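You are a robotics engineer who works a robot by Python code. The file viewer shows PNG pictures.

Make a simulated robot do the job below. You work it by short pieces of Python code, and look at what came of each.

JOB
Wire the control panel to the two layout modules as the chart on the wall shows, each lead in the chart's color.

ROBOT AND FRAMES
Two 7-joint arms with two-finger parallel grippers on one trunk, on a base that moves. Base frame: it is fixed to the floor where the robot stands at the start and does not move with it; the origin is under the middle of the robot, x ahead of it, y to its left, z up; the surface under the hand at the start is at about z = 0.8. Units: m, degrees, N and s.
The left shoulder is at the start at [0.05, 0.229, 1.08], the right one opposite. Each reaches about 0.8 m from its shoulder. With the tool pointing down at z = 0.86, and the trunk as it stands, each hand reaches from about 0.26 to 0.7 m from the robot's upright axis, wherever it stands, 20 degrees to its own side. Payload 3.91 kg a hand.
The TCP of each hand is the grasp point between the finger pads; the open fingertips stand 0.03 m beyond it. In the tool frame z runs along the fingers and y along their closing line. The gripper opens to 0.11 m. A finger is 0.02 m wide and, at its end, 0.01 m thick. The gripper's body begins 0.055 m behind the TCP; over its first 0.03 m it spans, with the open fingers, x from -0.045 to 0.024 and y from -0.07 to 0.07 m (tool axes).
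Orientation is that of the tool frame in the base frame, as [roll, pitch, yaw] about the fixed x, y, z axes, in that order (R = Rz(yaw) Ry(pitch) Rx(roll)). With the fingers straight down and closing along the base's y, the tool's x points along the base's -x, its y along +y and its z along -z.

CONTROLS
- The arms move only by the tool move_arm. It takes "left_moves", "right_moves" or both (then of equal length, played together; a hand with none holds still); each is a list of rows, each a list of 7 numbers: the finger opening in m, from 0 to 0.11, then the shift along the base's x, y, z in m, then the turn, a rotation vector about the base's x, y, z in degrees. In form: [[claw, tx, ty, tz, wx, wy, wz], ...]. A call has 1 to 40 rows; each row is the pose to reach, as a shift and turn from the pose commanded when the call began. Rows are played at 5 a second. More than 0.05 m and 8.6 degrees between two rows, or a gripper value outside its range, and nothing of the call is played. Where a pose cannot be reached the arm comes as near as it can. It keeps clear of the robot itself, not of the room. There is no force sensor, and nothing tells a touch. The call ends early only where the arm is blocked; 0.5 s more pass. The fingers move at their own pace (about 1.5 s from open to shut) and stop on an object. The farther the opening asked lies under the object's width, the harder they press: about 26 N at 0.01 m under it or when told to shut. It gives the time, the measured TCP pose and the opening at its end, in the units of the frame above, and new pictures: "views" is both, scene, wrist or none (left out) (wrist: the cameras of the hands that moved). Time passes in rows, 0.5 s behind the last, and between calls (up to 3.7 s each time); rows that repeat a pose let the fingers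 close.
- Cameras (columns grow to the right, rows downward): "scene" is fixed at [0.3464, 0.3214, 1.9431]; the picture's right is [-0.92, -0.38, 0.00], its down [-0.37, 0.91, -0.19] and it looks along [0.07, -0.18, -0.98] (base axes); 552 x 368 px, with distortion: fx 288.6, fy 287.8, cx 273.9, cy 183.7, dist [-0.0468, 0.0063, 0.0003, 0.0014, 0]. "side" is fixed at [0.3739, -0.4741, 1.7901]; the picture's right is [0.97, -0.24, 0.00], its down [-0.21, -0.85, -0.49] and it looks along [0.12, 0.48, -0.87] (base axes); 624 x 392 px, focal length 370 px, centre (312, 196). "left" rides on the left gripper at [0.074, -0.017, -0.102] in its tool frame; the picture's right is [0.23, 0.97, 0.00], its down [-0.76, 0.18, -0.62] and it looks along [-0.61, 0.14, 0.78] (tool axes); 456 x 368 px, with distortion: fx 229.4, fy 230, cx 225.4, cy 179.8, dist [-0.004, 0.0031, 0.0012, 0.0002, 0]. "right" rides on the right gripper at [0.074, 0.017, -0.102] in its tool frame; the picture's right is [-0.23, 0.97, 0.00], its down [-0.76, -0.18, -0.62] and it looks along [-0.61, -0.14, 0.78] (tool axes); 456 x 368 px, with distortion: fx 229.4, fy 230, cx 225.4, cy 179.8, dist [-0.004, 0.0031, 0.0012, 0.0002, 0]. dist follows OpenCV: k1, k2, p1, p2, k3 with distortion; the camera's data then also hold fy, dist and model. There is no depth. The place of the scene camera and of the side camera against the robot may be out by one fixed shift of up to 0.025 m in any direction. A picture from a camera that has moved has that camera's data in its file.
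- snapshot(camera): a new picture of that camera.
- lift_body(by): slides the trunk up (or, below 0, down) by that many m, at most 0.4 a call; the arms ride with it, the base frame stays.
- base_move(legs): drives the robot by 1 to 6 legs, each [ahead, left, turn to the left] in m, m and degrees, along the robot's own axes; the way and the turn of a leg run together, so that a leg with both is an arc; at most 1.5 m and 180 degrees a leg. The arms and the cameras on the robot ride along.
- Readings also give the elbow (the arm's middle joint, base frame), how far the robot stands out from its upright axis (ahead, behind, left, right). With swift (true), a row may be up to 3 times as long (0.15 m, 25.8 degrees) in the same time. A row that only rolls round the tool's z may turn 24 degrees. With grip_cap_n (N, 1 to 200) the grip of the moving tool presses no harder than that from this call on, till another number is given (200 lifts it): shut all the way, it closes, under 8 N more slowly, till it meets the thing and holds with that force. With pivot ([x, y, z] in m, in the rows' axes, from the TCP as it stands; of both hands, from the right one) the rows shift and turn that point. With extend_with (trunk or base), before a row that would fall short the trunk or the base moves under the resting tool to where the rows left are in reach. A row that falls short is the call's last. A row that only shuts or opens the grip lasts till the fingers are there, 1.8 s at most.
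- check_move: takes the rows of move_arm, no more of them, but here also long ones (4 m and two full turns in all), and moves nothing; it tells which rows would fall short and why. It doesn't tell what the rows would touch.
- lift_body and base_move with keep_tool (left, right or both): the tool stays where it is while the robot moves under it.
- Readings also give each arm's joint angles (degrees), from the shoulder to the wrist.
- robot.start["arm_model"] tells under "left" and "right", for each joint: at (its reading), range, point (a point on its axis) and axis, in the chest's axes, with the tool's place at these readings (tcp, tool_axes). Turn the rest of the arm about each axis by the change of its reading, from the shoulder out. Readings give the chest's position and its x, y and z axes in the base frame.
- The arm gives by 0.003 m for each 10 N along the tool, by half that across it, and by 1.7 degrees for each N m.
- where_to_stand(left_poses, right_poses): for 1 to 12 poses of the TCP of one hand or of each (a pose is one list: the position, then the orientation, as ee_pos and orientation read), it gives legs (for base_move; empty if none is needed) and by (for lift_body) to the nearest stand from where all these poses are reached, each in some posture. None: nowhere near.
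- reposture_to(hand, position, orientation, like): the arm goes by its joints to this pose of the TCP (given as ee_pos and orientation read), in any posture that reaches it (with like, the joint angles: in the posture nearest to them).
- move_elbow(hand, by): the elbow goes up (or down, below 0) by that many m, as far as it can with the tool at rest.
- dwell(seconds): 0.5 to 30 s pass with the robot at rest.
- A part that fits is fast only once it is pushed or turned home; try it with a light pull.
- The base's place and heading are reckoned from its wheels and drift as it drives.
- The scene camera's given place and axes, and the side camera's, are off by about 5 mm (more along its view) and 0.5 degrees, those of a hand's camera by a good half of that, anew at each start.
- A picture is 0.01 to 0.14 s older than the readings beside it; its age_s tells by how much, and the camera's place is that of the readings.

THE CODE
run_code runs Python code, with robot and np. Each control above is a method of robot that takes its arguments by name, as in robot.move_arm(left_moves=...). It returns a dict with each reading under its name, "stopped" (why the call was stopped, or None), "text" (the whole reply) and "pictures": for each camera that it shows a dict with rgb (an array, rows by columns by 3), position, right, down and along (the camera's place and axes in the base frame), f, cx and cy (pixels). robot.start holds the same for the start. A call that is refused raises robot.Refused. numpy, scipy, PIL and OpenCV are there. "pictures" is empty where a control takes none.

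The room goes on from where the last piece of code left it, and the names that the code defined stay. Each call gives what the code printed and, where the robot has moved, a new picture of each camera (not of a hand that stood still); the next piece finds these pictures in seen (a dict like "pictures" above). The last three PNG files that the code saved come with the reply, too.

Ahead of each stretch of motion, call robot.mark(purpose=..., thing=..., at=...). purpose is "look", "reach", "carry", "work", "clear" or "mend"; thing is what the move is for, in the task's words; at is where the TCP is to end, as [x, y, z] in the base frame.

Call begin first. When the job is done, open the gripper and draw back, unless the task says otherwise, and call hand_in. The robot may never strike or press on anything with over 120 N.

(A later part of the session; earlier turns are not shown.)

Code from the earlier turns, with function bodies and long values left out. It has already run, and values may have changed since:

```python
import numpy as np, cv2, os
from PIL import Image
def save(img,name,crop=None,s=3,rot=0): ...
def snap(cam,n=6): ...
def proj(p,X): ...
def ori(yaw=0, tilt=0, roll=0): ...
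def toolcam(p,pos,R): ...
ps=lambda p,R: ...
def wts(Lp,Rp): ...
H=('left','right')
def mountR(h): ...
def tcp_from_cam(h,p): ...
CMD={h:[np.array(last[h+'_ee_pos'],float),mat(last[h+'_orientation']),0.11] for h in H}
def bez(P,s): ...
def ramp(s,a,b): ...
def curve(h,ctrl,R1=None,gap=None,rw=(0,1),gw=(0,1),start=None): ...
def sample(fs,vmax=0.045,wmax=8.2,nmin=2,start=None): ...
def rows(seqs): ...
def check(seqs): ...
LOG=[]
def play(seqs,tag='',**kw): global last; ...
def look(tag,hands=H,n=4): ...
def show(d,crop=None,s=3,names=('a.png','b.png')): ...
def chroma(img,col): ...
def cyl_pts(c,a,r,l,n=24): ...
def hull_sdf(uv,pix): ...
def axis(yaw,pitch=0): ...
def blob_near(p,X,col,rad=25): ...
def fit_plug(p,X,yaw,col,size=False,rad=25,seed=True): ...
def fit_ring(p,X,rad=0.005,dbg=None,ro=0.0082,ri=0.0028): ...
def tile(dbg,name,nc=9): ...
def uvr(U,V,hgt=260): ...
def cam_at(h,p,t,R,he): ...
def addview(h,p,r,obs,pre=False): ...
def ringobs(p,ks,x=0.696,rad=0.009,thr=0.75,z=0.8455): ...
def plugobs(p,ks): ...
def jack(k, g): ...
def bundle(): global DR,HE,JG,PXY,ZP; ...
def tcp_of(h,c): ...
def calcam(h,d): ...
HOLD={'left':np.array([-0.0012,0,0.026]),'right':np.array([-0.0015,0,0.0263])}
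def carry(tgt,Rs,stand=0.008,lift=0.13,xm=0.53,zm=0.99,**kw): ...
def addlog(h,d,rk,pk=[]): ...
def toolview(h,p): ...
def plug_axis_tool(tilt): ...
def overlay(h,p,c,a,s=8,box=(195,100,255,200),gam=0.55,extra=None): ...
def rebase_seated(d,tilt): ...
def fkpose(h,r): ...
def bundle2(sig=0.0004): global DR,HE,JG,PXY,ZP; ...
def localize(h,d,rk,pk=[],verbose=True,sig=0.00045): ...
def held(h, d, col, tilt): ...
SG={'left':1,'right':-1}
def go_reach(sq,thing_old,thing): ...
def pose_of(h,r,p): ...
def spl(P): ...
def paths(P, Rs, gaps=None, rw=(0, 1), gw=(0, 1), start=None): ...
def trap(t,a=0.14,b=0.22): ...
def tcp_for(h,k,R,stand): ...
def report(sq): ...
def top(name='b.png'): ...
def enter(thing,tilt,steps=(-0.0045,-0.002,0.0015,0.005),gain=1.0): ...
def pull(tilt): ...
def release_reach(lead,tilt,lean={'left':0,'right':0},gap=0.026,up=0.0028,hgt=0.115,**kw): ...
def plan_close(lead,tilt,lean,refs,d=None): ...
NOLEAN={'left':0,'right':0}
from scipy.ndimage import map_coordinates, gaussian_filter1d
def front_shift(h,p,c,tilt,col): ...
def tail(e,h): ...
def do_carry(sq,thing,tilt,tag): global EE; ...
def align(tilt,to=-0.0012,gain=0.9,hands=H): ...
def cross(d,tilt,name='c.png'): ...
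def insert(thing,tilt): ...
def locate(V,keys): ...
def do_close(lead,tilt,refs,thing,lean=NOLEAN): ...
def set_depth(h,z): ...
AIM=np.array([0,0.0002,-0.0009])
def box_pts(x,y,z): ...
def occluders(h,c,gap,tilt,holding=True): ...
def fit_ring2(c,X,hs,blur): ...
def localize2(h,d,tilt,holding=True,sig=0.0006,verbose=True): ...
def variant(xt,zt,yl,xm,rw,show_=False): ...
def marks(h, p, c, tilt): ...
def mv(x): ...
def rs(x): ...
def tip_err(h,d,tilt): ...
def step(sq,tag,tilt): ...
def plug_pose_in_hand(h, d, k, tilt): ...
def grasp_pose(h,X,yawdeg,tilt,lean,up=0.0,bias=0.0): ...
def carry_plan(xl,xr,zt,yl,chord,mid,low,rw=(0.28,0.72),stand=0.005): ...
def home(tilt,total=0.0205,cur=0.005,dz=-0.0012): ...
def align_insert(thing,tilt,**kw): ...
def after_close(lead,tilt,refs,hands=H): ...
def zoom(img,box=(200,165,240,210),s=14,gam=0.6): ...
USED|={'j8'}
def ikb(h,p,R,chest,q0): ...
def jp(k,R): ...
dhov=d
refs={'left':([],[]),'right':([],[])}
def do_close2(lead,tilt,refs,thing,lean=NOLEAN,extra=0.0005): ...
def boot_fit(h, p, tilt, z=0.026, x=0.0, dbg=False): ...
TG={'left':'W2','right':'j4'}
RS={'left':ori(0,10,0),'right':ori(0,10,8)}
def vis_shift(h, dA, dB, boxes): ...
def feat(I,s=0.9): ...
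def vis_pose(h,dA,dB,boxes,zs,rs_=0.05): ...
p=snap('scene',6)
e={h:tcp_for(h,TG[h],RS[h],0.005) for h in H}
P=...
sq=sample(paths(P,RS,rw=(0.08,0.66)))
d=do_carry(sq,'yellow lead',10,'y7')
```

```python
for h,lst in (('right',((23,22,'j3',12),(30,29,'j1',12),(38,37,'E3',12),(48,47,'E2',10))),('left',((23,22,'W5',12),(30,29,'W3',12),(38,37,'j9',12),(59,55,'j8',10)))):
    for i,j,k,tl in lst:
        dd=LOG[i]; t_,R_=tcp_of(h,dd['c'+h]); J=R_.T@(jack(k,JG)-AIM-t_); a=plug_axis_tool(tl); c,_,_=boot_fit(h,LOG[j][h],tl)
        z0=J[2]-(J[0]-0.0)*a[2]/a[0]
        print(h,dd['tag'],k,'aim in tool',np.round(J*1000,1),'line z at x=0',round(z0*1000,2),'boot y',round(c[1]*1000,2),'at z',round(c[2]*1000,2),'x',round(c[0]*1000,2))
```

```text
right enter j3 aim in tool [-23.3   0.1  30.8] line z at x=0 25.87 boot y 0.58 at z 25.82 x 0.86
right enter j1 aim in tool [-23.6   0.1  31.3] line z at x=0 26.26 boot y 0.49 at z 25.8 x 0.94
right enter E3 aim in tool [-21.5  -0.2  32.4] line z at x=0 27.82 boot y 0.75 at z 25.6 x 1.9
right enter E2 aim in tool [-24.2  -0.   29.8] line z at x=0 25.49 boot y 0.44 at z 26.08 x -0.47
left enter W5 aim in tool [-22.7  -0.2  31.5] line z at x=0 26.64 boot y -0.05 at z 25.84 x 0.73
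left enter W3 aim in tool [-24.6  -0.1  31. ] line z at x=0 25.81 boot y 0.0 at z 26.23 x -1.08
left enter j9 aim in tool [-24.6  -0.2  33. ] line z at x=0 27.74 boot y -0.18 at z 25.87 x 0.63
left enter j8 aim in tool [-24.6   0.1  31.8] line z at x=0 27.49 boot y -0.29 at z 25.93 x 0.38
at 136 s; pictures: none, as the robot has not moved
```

```python
set_depth('left',0.027); set_depth('right',0.0252)
EE={h:tip_err(h,d,10) for h in H}
print(align_insert('yellow lead',10,total=0.0205,dz=-0.0009))
```

```text
left W2 aim - tip mm [ 5.06 -0.04  0.98] actual-cmd [ 0.02  0.32 -1.25] ori [-0.68 -0.15  0.06]
right j4 aim - tip mm [ 5.33 -1.34 -1.13] actual-cmd [-0.16  1.5   0.82] ori [-0.22 -0.12 -0.06]
t 136.6 rows 1 stopped None chest [0.1524, 0.0878, 1.2498]
left pos [0.6621, 0.4588, 0.8696] err mm [-1.6 -0.5  0.6] deg [-0.59 -0.1  -0.  ] gap 0.0105 q [  85.   54. -119.   81.  -94.   47. -149.]
right pos [0.6642, 0.1217, 0.8668] err mm [-0.3  1.4 -0.6] deg [-0.22  0.01 -0.03] gap 0.0108 q [  81.    3. -116.   68.  -97.   52. -109.]
left cam-tcp minus cmd mm [ 0.8 -2.   0.3] [-0.41 -0.13  0.04]
right cam-tcp minus cmd mm [0.1 0.4 0.1] [-0.17 -0.09 -0.25]
chest tilt -0.0003
left W2 aim - tip mm [ 2.07 -0.21 -0.05] actual-cmd [-0.85  0.24  0.22] ori [-0.67 -0.13 -0.01]
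right j4 aim - tip mm [ 1.23 -0.41  1.3 ] actual-cmd [ 0.01  0.2  -1.43] ori [-0.22 -0.03 -0.04]
t 137.2 rows 1 stopped None chest [0.1521, 0.0878, 1.2498]
left pos [0.6641, 0.4594, 0.8697] err mm [-0.2  0.   0.5] deg [-0.59 -0.1  -0.  ] gap 0.0105 q [  85.   54. -119.   81.  -93.   48. -149.]
right pos [0.6641, 0.1198, 0.8669] err mm [-1.  -0.5  0.1] deg [-0.22 -0.09 -0.23] gap 0.0108 q [  81.    3. -116.   68.  -97.   52. -109.]
left cam-tcp minus cmd mm [ 1.7 -1.7  1.6] [-0.45 -0.12  0.02]
right cam-tcp minus cmd mm [ 0.2 -0.5  1.1] [-0.24 -0.13 -0.05]
chest tilt 0.0
left W2 aim - tip mm [ 0.66 -0.29 -0.73] actual-cmd [-0.04  0.17  0.73] ori [-0.62 -0.09  0.03]
right j4 aim - tip mm [0.95 0.27 0.2 ] actual-cmd [-0.4  -0.38  0.2 ] ori [-0.22 -0.12 -0.09]
t 138.2 rows 3 stopped None chest [0.1508, 0.0884, 1.2492]
left pos [0.668, 0.4587, 0.8698] err mm [-2.  -0.7  0.3] deg [-0.59  0.1   0.1 ] gap 0.0105 q [  84.   53. -119.   79.  -92.   48. -150.]
right pos [0.6688, 0.1221, 0.8675] err mm [-1.8  2.   0.3] deg [-0.12  0.    0.08] gap 0.0108 q [  80.    3. -115.   66.  -96.   52. -110.]
left cam-tcp minus cmd mm [-0.3 -1.1  1.9] [-0.52  0.    0.09]
right cam-tcp minus cmd mm [-0.9 -0.6 -0.6] [-0.13 -0.15  0.05]
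chest tilt 0.0005
left W2 aim - tip mm [-3.59  0.03 -1.15] actual-cmd [-1.34 -0.2   0.95] ori [-0.63  0.07  0.13]
right j4 aim - tip mm [-3.78 -0.06  0.16] actual-cmd [-1.19  0.04 -0.06] ori [-0.13 -0.08  0.06]
t 139.5 rows 4 stopped None chest [0.1489, 0.088, 1.2493]
left pos [0.6791, 0.4596, 0.8698] err mm [-6.4  0.2  1.5] deg [-0.4   0.9   0.03] gap 0.0105 q [  83.   51. -118.   75.  -90.   49. -154.]
right pos [0.68, 0.1204, 0.8679] err mm [-6.1  0.4  1.6] deg [-0.11  0.4   0.19] gap 0.0108 q [  79.    2. -114.   61.  -94.   52. -115.]
left cam-tcp minus cmd mm [-4.1 -2.4  2. ] [-0.34  0.93  0.04]
right cam-tcp minus cmd mm [-5.2 -0.6  1.6] [-0.16  0.35  0.08]
chest tilt 0.0029
left W2 aim - tip mm [-13.44   0.01   0.06] actual-cmd [-6.56 -0.23  1.46] ori [-0.45  0.99  0.04]
right j4 aim - tip mm [-14.92  -0.06   0.24] actual-cmd [-5.35  0.04  0.94] ori [-0.12  0.38  0.16]
True
at 139 s; pictures: scene, right, left, side, a.png
```

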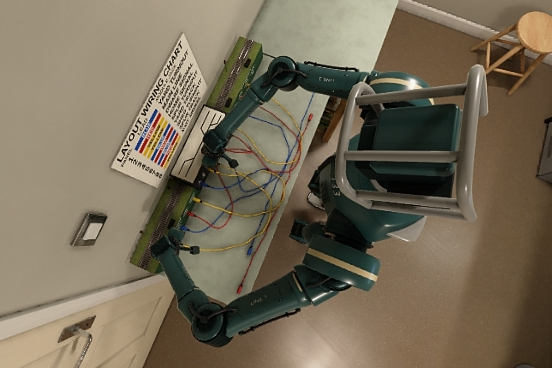

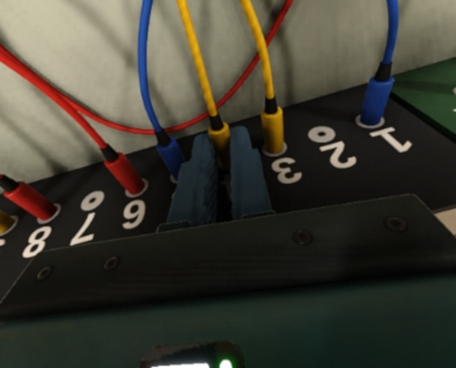

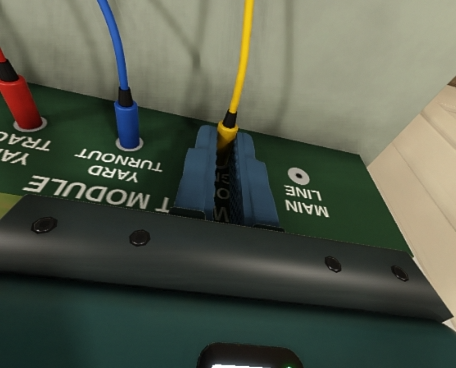

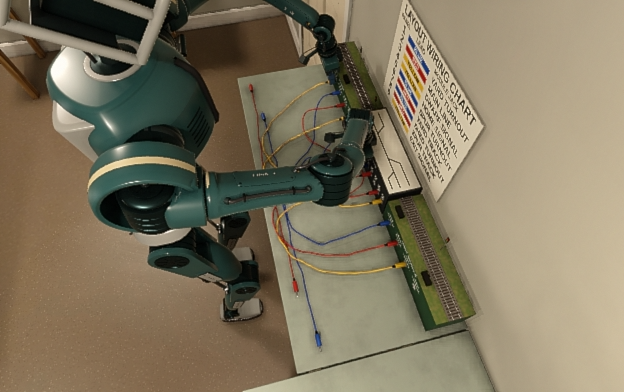

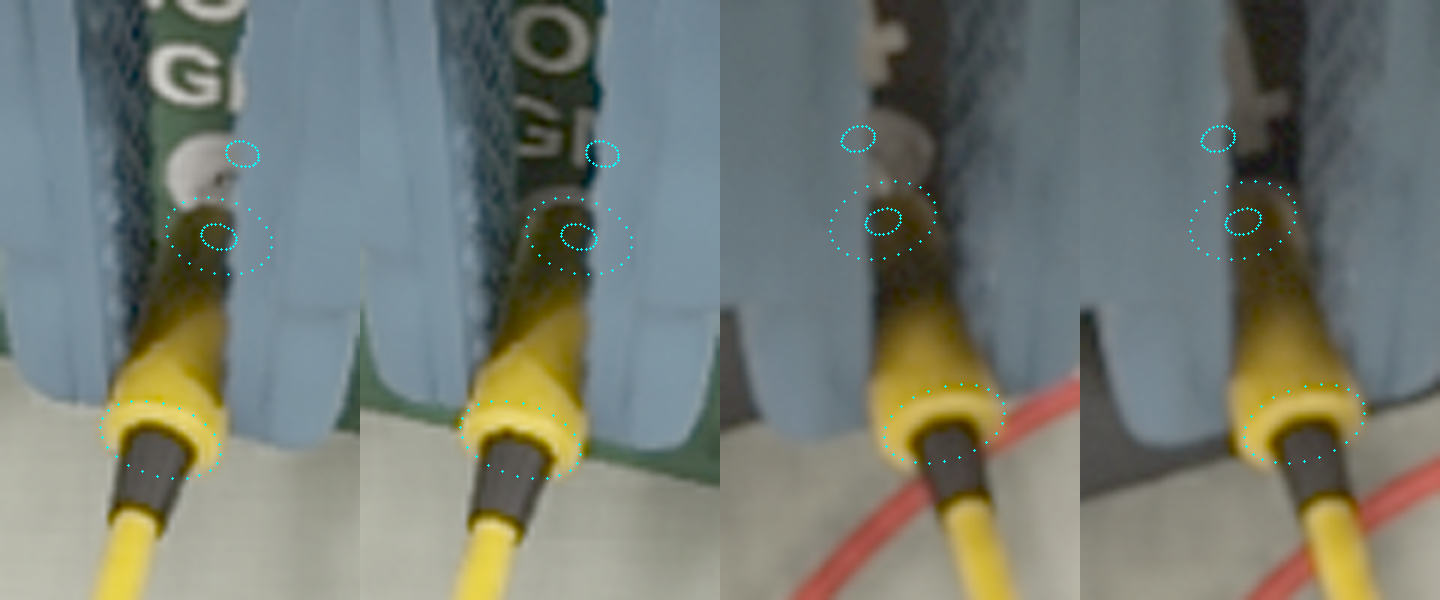

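```python
n=len(LOG)
for i in (n-5,n-2,n-1): print(LOG[i]['tag'],[np.round(m[1],2) for m in marks('left',LOG[i]['left'],HOLD['left'],10)])
pl=snap('left',12); pr=snap('right',12)
a=np.hstack([zoom(x,box=(200,150,240,195),s=10) for x in (LOG[24]['left']['rgb'],LOG[31]['left']['rgb'],LOG[61]['left']['rgb'],pl['rgb'])])
b=np.hstack([zoom(x,box=(210,150,250,195),s=10) for x in (LOG[24]['right']['rgb'],LOG[31]['right']['rgb'],LOG[49]['right']['rgb'],pr['rgb'])])
Image.fromarray(np.vstack([a,b])).save('a.png')
```

```text
pre-ins y7 [array([231.89, 114.22]), array([227.86, 129.18]), array([218.48, 171.16])]
enter [array([231.89, 114.22]), array([227.86, 129.18]), array([220.22, 165.45])]
home [array([232.3, 112.8]), array([228.3 , 127.68]), array([220.19, 165.56])]
at 139 s; pictures: a.png
```

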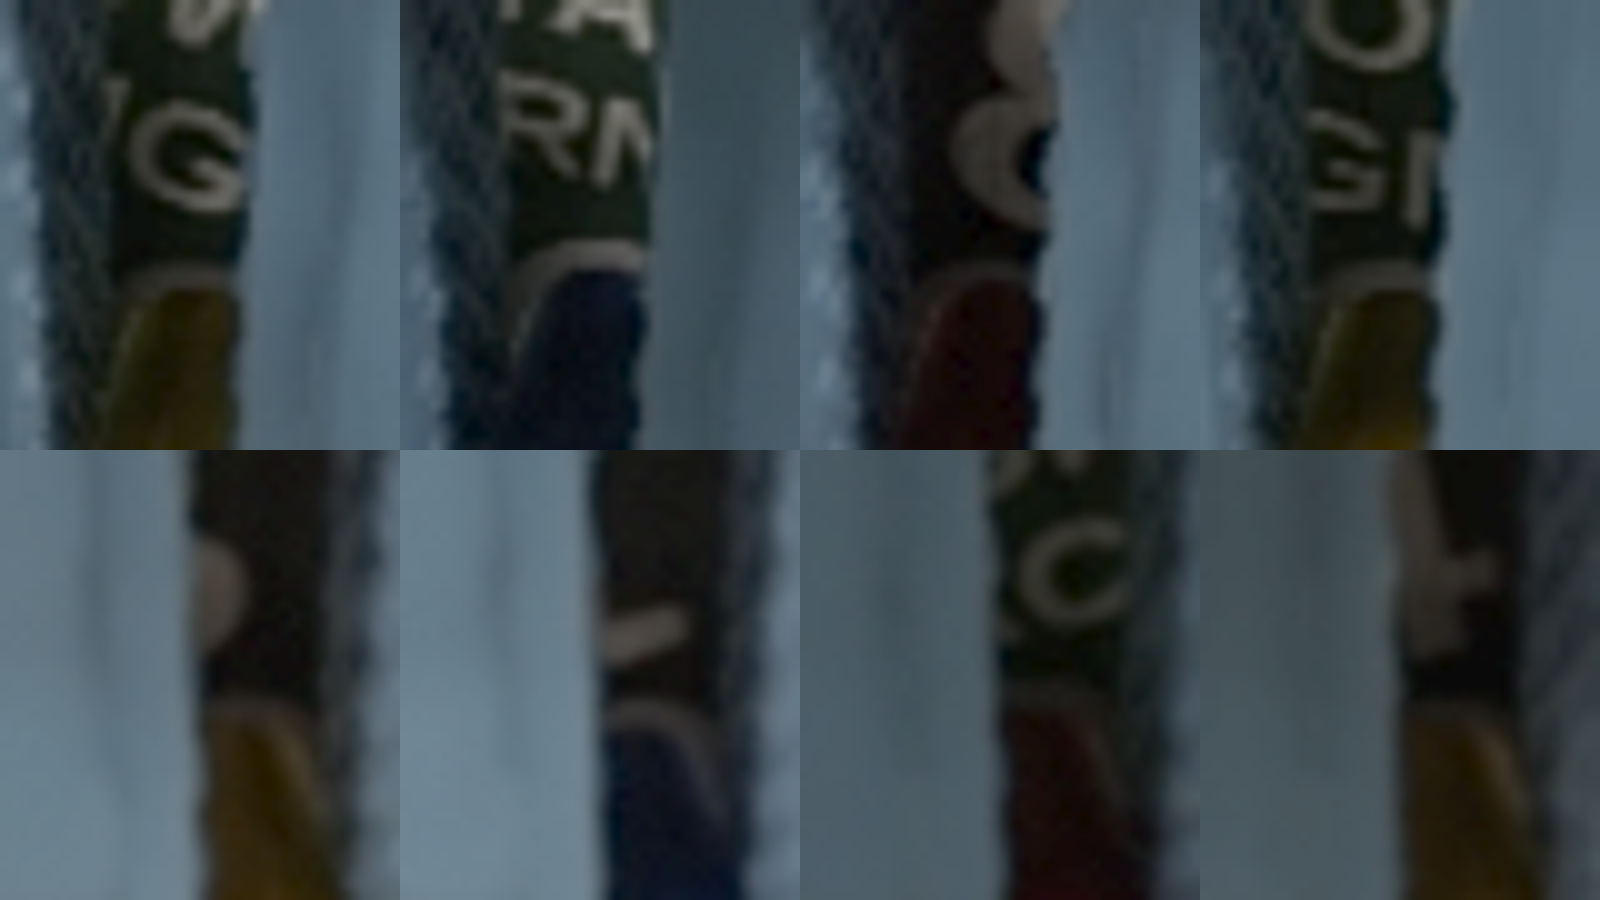

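```python
d=pull(10)
n=len(LOG)
for i in (n-2,n-1): print(LOG[i]['tag'],[np.round(m[1],2) for m in marks('left',LOG[i]['left'],HOLD['left'],10)],[np.round(m[1],2) for m in marks('right',LOG[i]['right'],HOLD['right'],10)])
V=top('b.png')
```

```text
t 140.1 rows 2 stopped None chest [0.1515, 0.0889, 1.2491]
left pos [0.6787, 0.4597, 0.8696] err mm [1.8 0.5 0.1] deg [-0.39  0.1  -0.07] gap 0.0105 q [  84.   52. -118.   77.  -91.   48. -152.]
right pos [0.6797, 0.1204, 0.8677] err mm [0.9 0.4 0.7] deg [ 0.08 -0.   -0.08] gap 0.0108 q [  80.    2. -114.   63.  -95.   52. -113.]
left cam-tcp minus cmd mm [ 3.4 -1.7  1.3] [-0.32 -0.06 -0.04]
right cam-tcp minus cmd mm [ 2.6 -1.   0.1] [-0.05 -0.01 -0.02]
chest tilt -0.0003
left W2 aim - tip mm [-13.4   -0.01  -0.2 ] actual-cmd [1.53 0.07 0.04] ori [-0.53  0.07  0.  ]
right j4 aim - tip mm [-14.87  -0.01   0.15] actual-cmd [ 1.76 -0.05  0.14] ori [ 0.01 -0.05  0.04]
home [array([232.3, 112.8]), array([228.3 , 127.68]), array([220.19, 165.56])] [array([212.39, 115.98]), array([216.45, 130.46]), array([226.75, 173.57])]
pull [array([232.21, 113.12]), array([228.09, 128.4 ]), array([219.27, 168.58])] [array([212.39, 115.98]), array([216.47, 130.53]), array([225.53, 169.76])]
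at 140 s; pictures: scene, side, a.png, b.png
```

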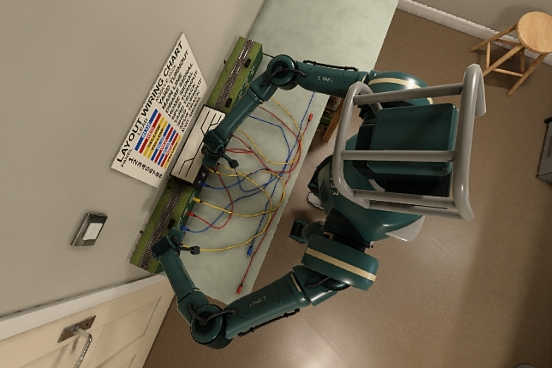

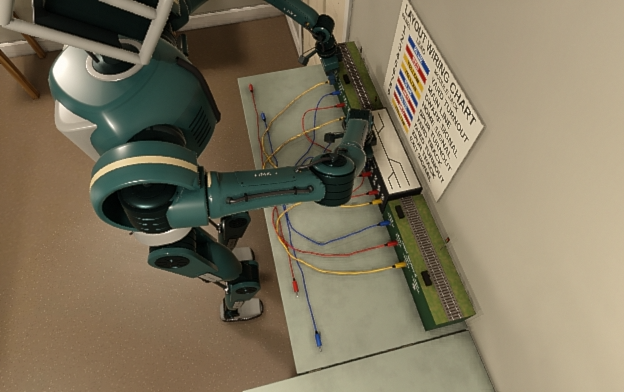

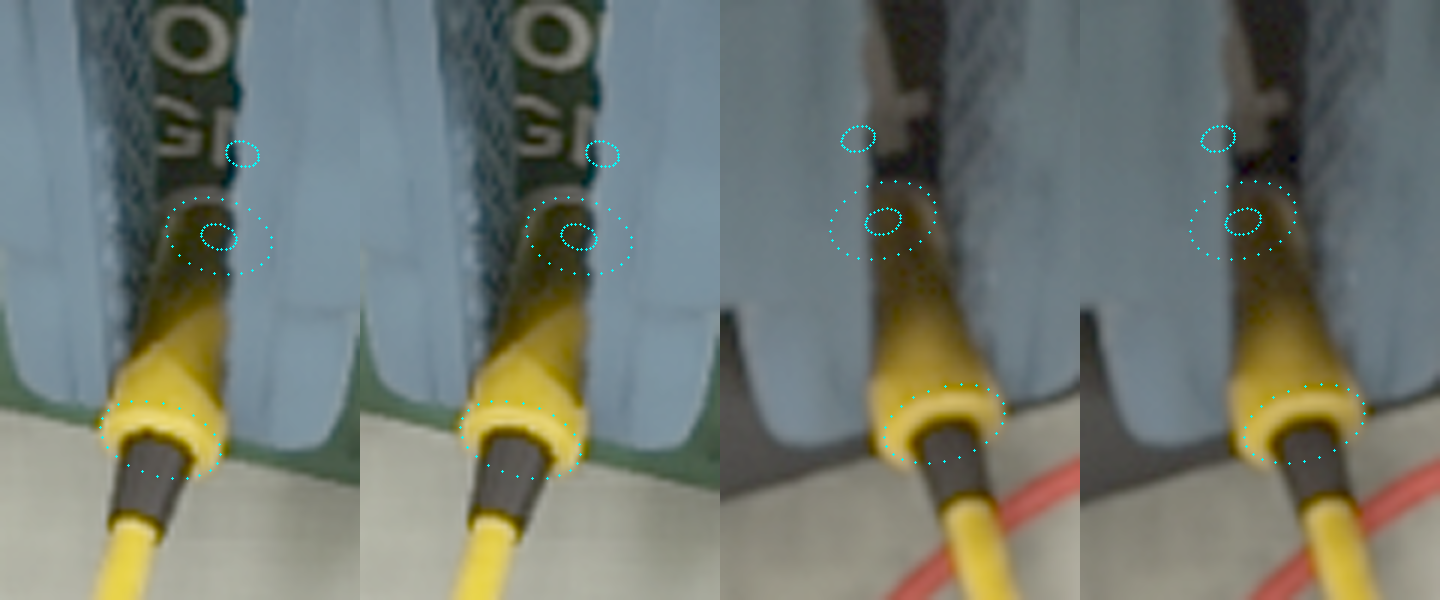

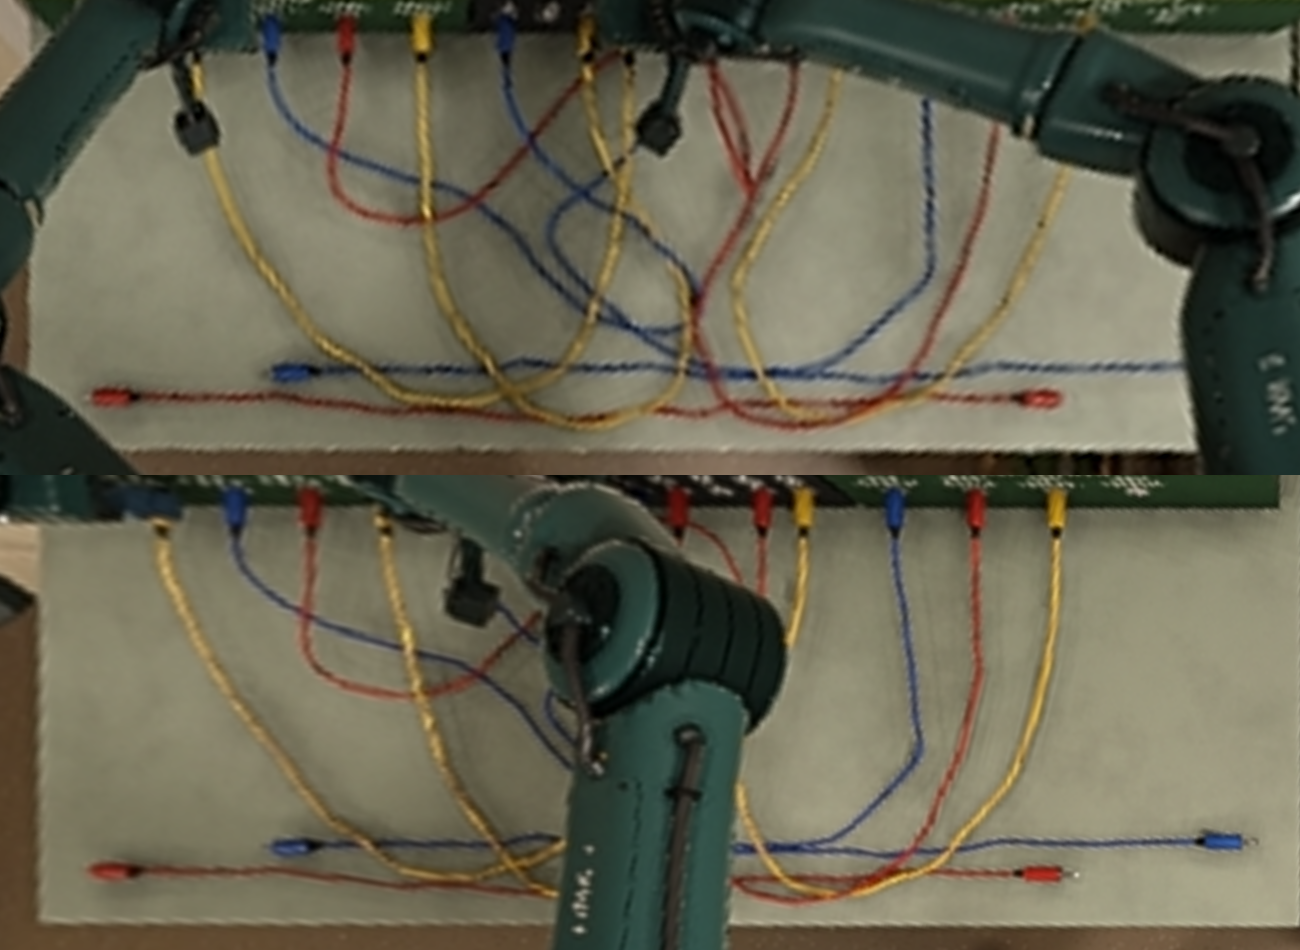

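```python
USED|={'W2','j4'}
for i in (63,66,69):
    dd=LOG[i]
    if 'cleft' not in dd: localize('left',dd,[],[],sig=0.0004)
    c=dd['cleft']; A=chroma(dd['left']['rgb'],'r'); X,yw,_,e_=fit_plug(c,PXY['Lb8'],np.radians(90),'b'); out=[]
    for y in (0.36,0.375,0.385,0.395,0.41):
        xs=np.arange(0.39,0.416,0.0002); uv=proj(c,np.c_[xs,np.full(len(xs),y),np.full(len(xs),0.804)]); w=map_coordinates(A,[uv[:,1],uv[:,0]],order=1); w=np.clip(w-0.2,0,None)
        out.append(round(float((w*xs).sum()/max(w.sum(),1e-9)),4))
    print(dd['tag'],'blue',X,round(np.degrees(yw),1),'red x',out)
X,yw,_,e_=fit_plug(dhov['cright'],PXY['Rb8'],np.radians(-90),'b'); print('Rb8',X,np.degrees(yw),e_,PXY['Rb8'])
locate(V,['Lb8','Rb8','Lr9','Rr9'])
```

```text
at y7 blue [0.4248 0.3878 0.8079] 91.0 red x [0.3995, 0.4009, 0.4028, 0.4047, 0.4054]
over y7 blue [0.4252 0.3884 0.8079] 89.3 red x [0.3999, 0.4013, 0.4034, 0.4051, 0.4057]
lift y7b blue [0.4245 0.3867 0.8079] 92.3 red x [0.4007, 0.4023, 0.4043, 0.4059, 0.4064]
Rb8 [ 0.4305 -0.3585  0.8079] -90.70092297737682 0.24748201586197363 [ 0.4308 -0.3556  0.8079]
Lb8 [array([-3.1, -2. ]), array([-1.8,  1. ])]
Rb8 [None, array([-3.6, -1.5])]
Lr9 [array([-1.2, -2.1]), array([-0.5, -0.7])]
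Rr9 [array([-3.2, -1.6]), array([-3.2, -1.5])]
at 140 s; pictures: none, as the robot has not moved
```

```python
PXY['Lb8']=np.array([0.4248+0.002,0.3878,ZP]); PXY['Rb8']=np.array([0.4305,-0.3585,ZP])
for h in H: pass
sq=release_reach('b8',10,up=0.006); PXY['Lb8'][0]-=0.002
report(sq); check(sq)
```

```text
[0.677 0.459 0.869] [0.679 0.12  0.867] sep 0.339 yaw -0.0
[0.675 0.459 0.877] [0.677 0.119 0.875] sep 0.341 yaw -0.0
[0.667 0.458 0.897] [0.669 0.109 0.894] sep 0.348 yaw -0.0
[0.648 0.454 0.921] [0.65  0.085 0.919] sep 0.369 yaw -0.0
[0.627 0.448 0.939] [0.629 0.052 0.936] sep 0.397 yaw 1.0
[0.607 0.442 0.949] [0.609 0.016 0.947] sep 0.426 yaw 9.0
[0.586 0.436 0.956] [ 0.589 -0.022  0.954] sep 0.458 yaw 16.0
[0.567 0.429 0.96 ] [ 0.569 -0.062  0.959] sep 0.491 yaw 23.0
[0.548 0.423 0.963] [ 0.55  -0.101  0.961] sep 0.524 yaw 29.0
[0.529 0.416 0.963] [ 0.531 -0.141  0.962] sep 0.558 yaw 35.0
[0.51  0.41  0.961] [ 0.513 -0.181  0.961] sep 0.591 yaw 42.0
[0.491 0.403 0.958] [ 0.494 -0.221  0.957] sep 0.624 yaw 49.0
[0.474 0.397 0.951] [ 0.477 -0.258  0.951] sep 0.655 yaw 57.0
[0.46  0.392 0.943] [ 0.463 -0.287  0.943] sep 0.68 yaw 65.0
[0.449 0.389 0.933] [ 0.453 -0.309  0.933] sep 0.698 yaw 73.0
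[0.442 0.386 0.921] [ 0.445 -0.324  0.921] sep 0.71 yaw 81.0
[0.436 0.385 0.91 ] [ 0.44  -0.335  0.91 ] sep 0.719 yaw 89.0
[0.429 0.382 0.883] [ 0.433 -0.348  0.883] sep 0.731 yaw 90.0
[0.427 0.382 0.858] [ 0.431 -0.352  0.858] sep 0.734 yaw 90.0
[0.427 0.382 0.843] [ 0.431 -0.352  0.843] sep 0.734 yaw 90.0
[0.427 0.382 0.838] [ 0.43  -0.352  0.838] sep 0.734 yaw 90.0
every row is in reach
at 140 s; pictures: scene, side
```

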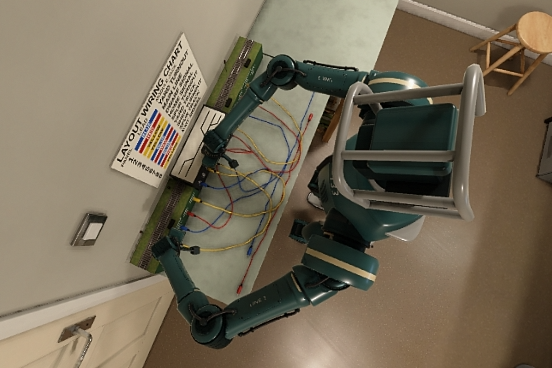

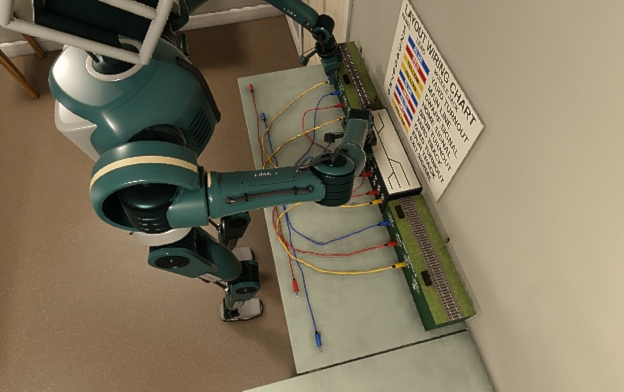

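```python
def go_reach2(sq,thing_old,thing):
    robot.mark(purpose='clear',thing=thing_old,at=[float(v) for v in CMD['left'][0]])
    play({h:s[:1] for h,s in sq.items()}); dr=look('released')
    robot.mark(purpose='reach',thing=thing,at=[float(v) for v in sq['left'][-1][0]])
    play({h:s[1:] for h,s in sq.items()}); return dr
dr=go_reach2(sq,'yellow lead','blue lead')
d=look('at b8')
Image.fromarray(np.hstack([zoom(d[h]['rgb'],box=(150,40,310,210),s=5,gam=0.8) for h in H])).save('a.png')
Image.fromarray(np.hstack([zoom(dr[h]['rgb'],box=(110,80,290,200),s=4,gam=0.55) for h in H])).save('b.png')
c0={h:CMD[h][0].copy() for h in H}
sqc=plan_close('b8',10,NOLEAN,refs)
for h in H: CMD[h][0]=c0[h]
```

```text
t 140.7 rows 1 stopped None chest [0.1508, 0.089, 1.2502]
left pos [0.6773, 0.4587, 0.8696] err mm [ 0.4 -0.5  0.1] deg [-0.49  0.1  -0.09] gap 0.0204 q [  84.   52. -118.   77.  -91.   48. -152.]
right pos [0.6794, 0.1188, 0.8666] err mm [ 0.6 -1.2 -0.4] deg [ 0.08 -0.   -0.08] gap 0.0197 q [  80.    2. -114.   63.  -95.   52. -113.]
left cam-tcp minus cmd mm [ 3.1 -1.5  1.4] [-0.37 -0.09 -0.05]
right cam-tcp minus cmd mm [ 0.9 -1.7  1.9] [ 0.02 -0.17 -0.09]
t 145.0 rows 20 stopped None chest [0.1518, 0.0882, 1.2463]
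left pos [0.4275, 0.3824, 0.8384] err mm [0.7 0.7 0.4] deg [-0.   -0.3  -0.15] gap 0.0256 q [  75.   63. -124.  125. -131.   68.  -12.]
right pos [0.4282, -0.3535, 0.8376] err mm [-2.3 -1.1 -0.4] deg [0.2  0.1  0.28] gap 0.0258 q [  80.   84. -126.  114. -123.   56.  -46.]
left cam-tcp minus cmd mm [ 3.2 -1.4  1.5] [ 0.08 -0.28 -0.1 ]
right cam-tcp minus cmd mm [ 0.5 -1.7  1.9] [0.14 0.05 0.1 ]
left plug [0.4246 0.3842 0.8079] moved [-0.2 -3.6  0. ] yaw 92.1 fit 0.274 corr mm [-3.5 -2.5 -6.5] act-cmd [ 1.5 -1.   0.5]
right plug [ 0.4304 -0.36    0.8079] moved [-0.1 -1.5  0. ] yaw -89.9 fit 0.28 corr mm [ 0.8 -0.1 -6.4] act-cmd [-0.8 -1.5  0.4]
at 145 s; pictures: scene, right, left, side, a.png, b.png
```

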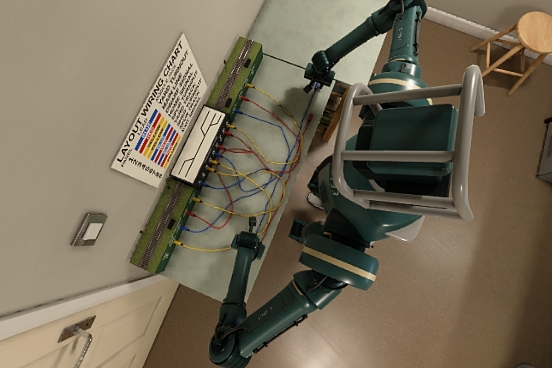

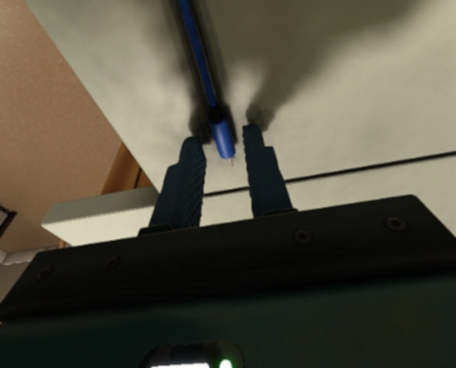

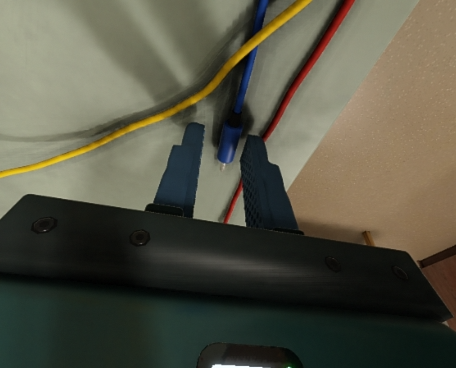

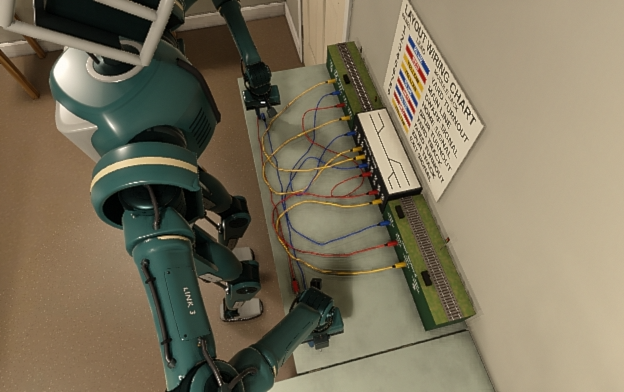

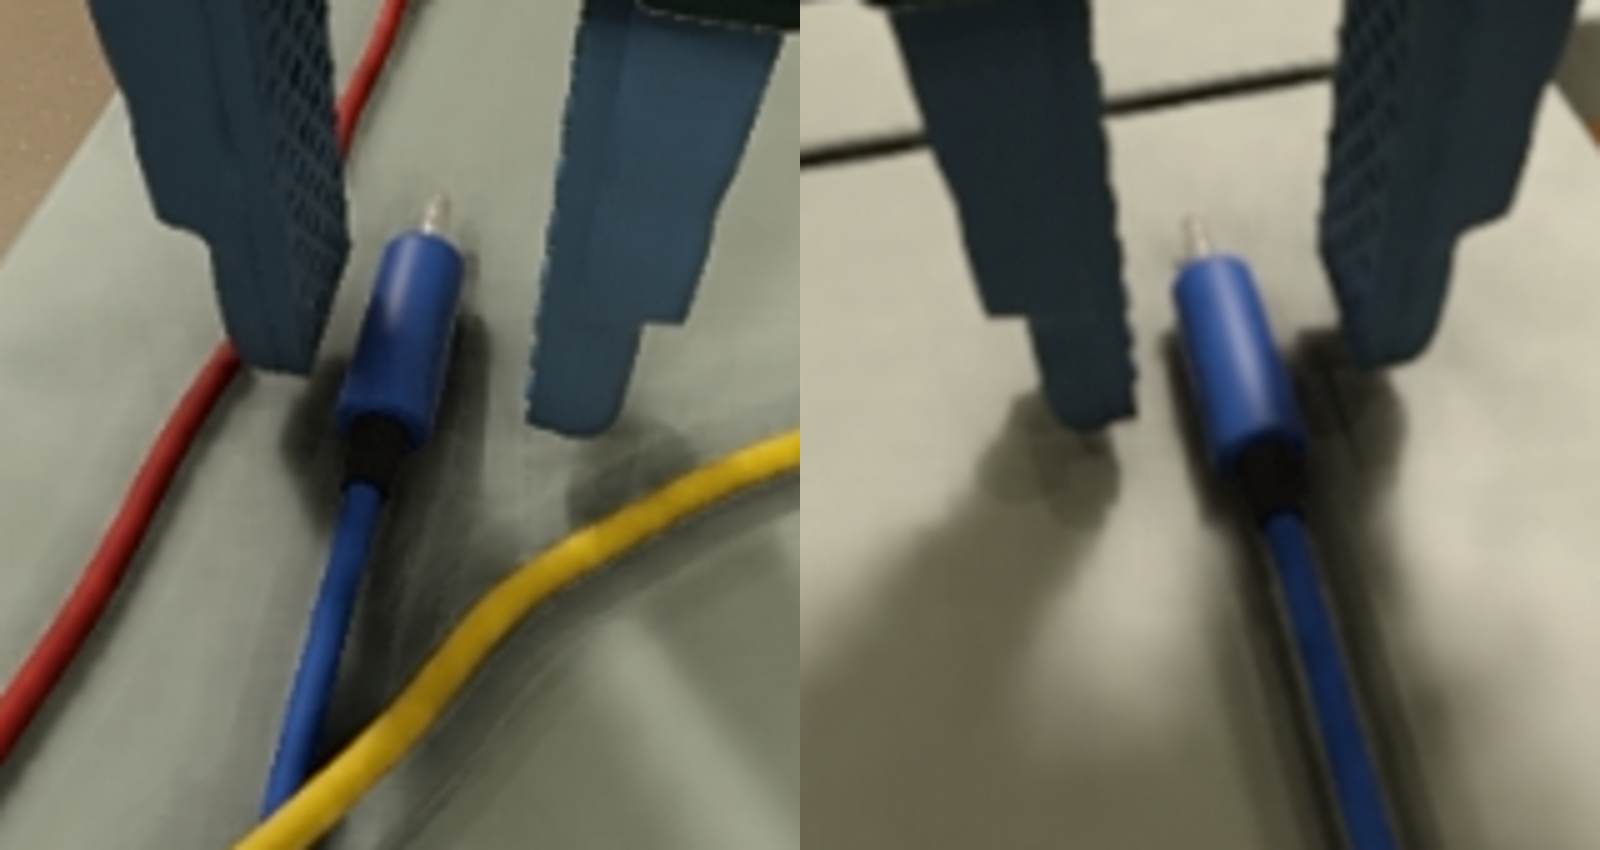

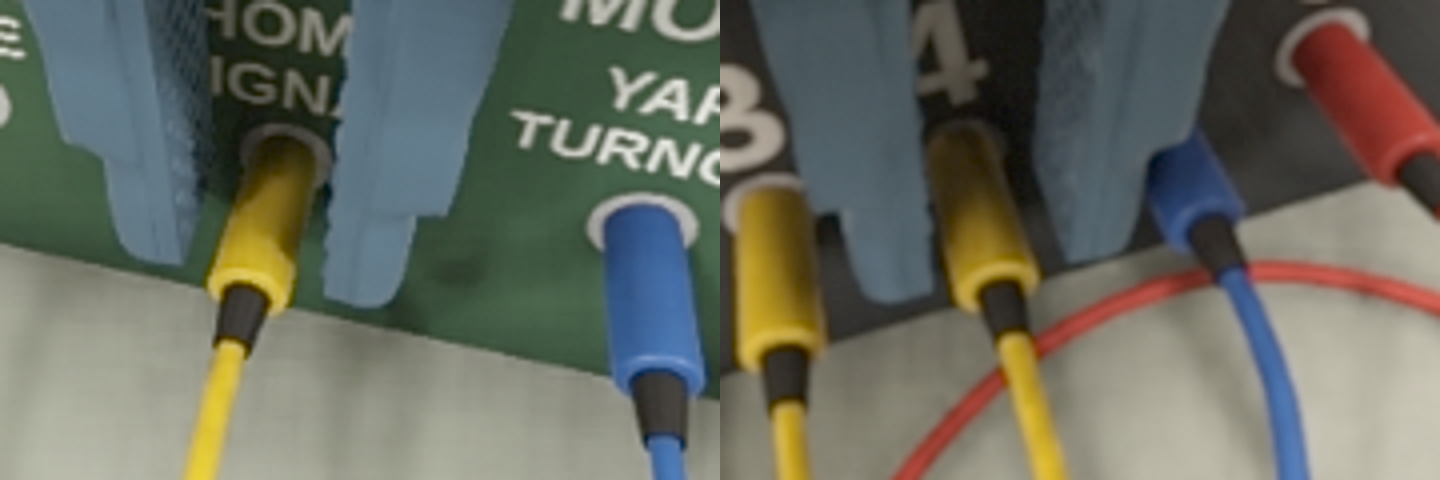

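```python
def do_close3(lead,tilt,refs,thing,lean=NOLEAN,extra=0.0):
    sq=plan_close(lead,tilt,lean,refs); out={}
    for h,s in sq.items():
        T,R=s[0][0]-[0,0,extra],s[0][1]; p=CMD[h][0]; out[h]=[(T+(p-T)*[0.3,0.1,0.25],R,0.018),(T,R,0.018),(T,R,0.0)]
    assert all(np.linalg.norm(out[h][-1][0]-CMD[h][0])<0.011 for h in H)
    robot.mark(purpose='reach',thing=thing,at=[float(v) for v in out['left'][-1][0]])
    play(out); d=after_close(lead,tilt,refs)
    for h in H:
        tc,_=tcp_from_cam(h,d[h]); zs=[d['r'][h+'_ee_pos'][2],fkpose(h,d['r'])[0][2],tc[2]]; print(h,'z',np.round(zs,4),'hold by readings',round((np.mean(zs)-ZP)/np.cos(np.radians(tilt))+0.0004,4),'boot',np.round(boot_fit(h,d[h],tilt)[0]*1000,2))
    return d
d=do_close3('b8',10,refs,'blue lead')
```

```text
left plug [0.4246 0.3842 0.8079] moved [-0.2 -3.6  0. ] yaw 92.1 fit 0.274 corr mm [-3.5 -2.5 -6.5] act-cmd [ 1.5 -1.   0.5]
right plug [ 0.4304 -0.36    0.8079] moved [-0.1 -1.5  0. ] yaw -89.9 fit 0.28 corr mm [ 0.8 -0.1 -6.4] act-cmd [-0.8 -1.5  0.4]
t 146.4 rows 3 stopped None chest [0.1516, 0.0882, 1.2463]
left pos [0.4225, 0.378, 0.8323] err mm [-2.4 -0.2  0.3] deg [-0.   -0.3  -0.15] gap 0.0105 q [  74.   62. -125.  125. -132.   67.  -11.]
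right pos [0.4305, -0.3506, 0.8335] err mm [0.1 3.4 1.5] deg [0.2  0.1  0.28] gap 0.0104 q [  79.   83. -126.  113. -123.   55.  -45.]
left cam-tcp minus cmd mm [-1.6 -0.1  1.1] [ 0.08 -0.24 -0.05]
right cam-tcp minus cmd mm [ 1.4 -0.   2.1] [0.19 0.18 0.08]
left hold [-0.0037  0.      0.0252] front [11.8 12.6 11.8]
right hold [0.0021 0.     0.025 ] front [11.1 10.6 10.6]
left z [0.8323 0.8314 0.8331] hold by readings 0.0251 boot [-4.15  0.27 26.73]
right z [0.8335 0.8319 0.8341] hold by readings 0.0261 boot [ 2.06  0.27 25.64]
at 146 s; pictures: scene, right, left, side, a.png
```

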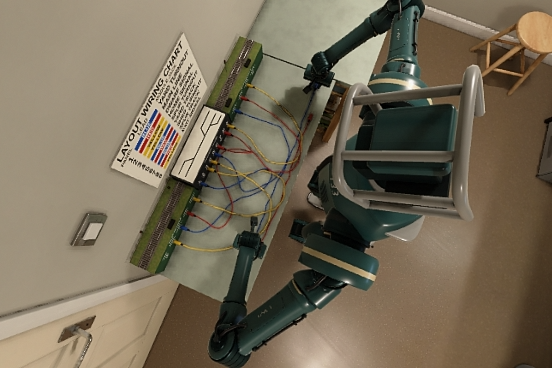

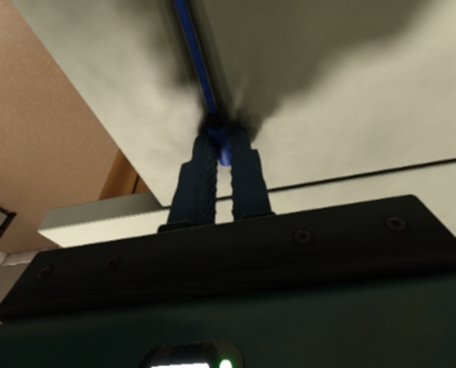

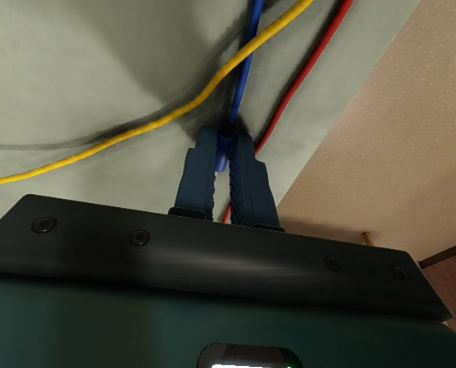

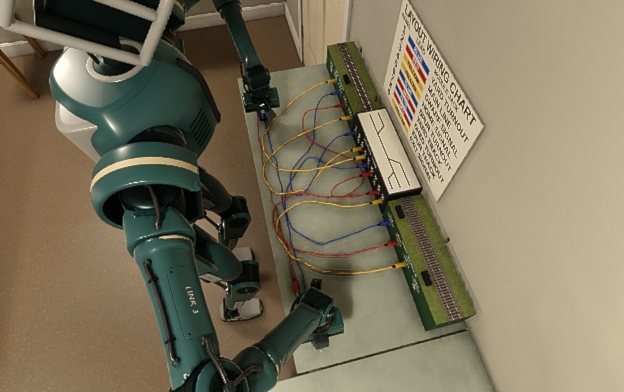

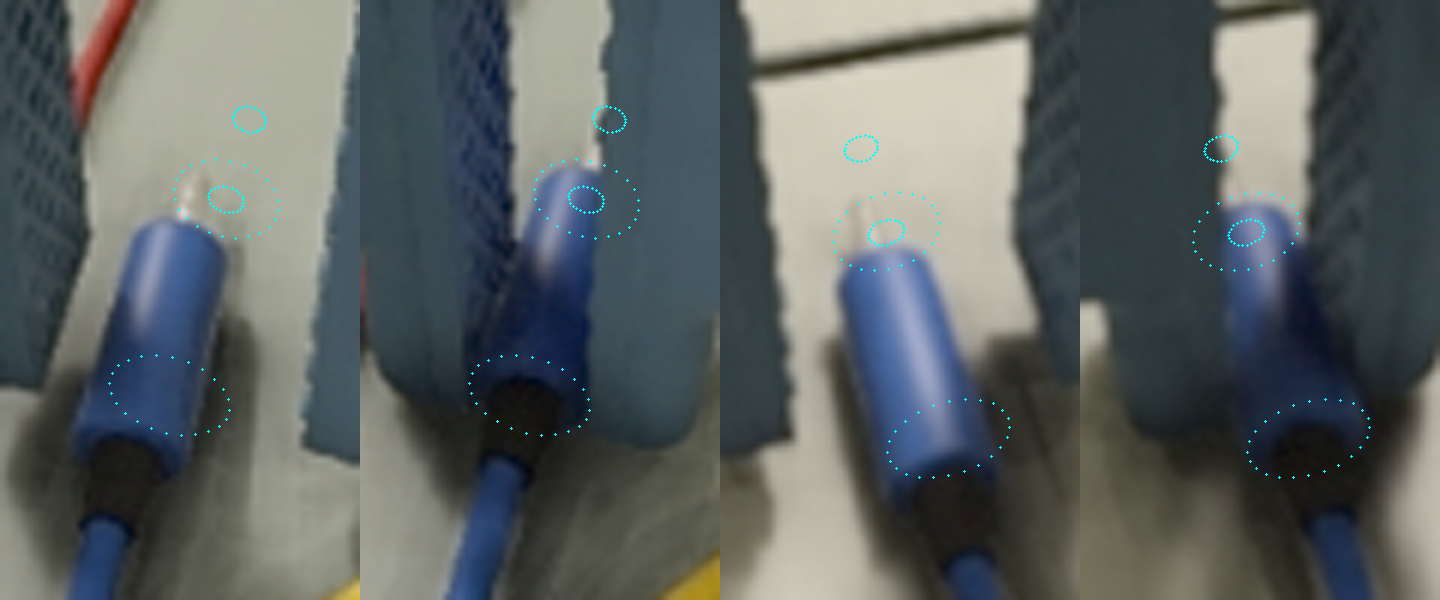

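```python
set_depth('left',0.0256); set_depth('right',0.0262); dg=LOG[-1]
TG={'left':'j7','right':'E4'}; RS={'left':ori(0,10,-8),'right':ori(0,10,0)}
robot.mark(purpose='carry',thing='blue lead',at=[float(v) for v in tcp_for('left','j7',RS['left'],0.005)])
sq={h:[(CMD[h][0]+np.array(dv)*[1,SG[h],1],CMD[h][1],0.0) for dv in ([0,-0.0012,0.005],[0,-0.005,0.017],[0,-0.010,0.034],[0,-0.014,0.05])] for h in H}
play(sq); d=look('lift b8')
Image.fromarray(np.hstack([overlay(h,dd[h],HOLD[h],plug_axis_tool(10),gam=0.5,s=6) for h in H for dd in (dg,d)])).save('a.png')
for h in H: print(h,HOLD[h],np.round(boot_fit(h,d[h],10)[0]*1000,2))
```

```text
t 147.8 rows 4 stopped None chest [0.1517, 0.0882, 1.2463]
left pos [0.4237, 0.3635, 0.8828] err mm [ 0.5 -0.3  0.8] deg [ 0.1  -0.3  -0.15] gap 0.0105 q [  79.   64. -121.  132. -126.   74.  -11.]
right pos [0.4299, -0.3387, 0.8815] err mm [-0.7  0.  -1.3] deg [0.1  0.2  0.07] gap 0.0104 q [  83.   88. -122.  121. -121.   65.  -47.]
left cam-tcp minus cmd mm [-0.7 -0.8  1.3] [ 0.06 -0.24 -0.04]
right cam-tcp minus cmd mm [-0.8 -0.5  0.3] [0.15 0.12 0.11]
left [-0.004   0.      0.0256] [ 2.86  0.12 25.5 ]
right [ 0.0014 -0.      0.0262] [ 5.79  0.68 24.98]
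at 148 s; pictures: scene, right, left, side, a.png
```

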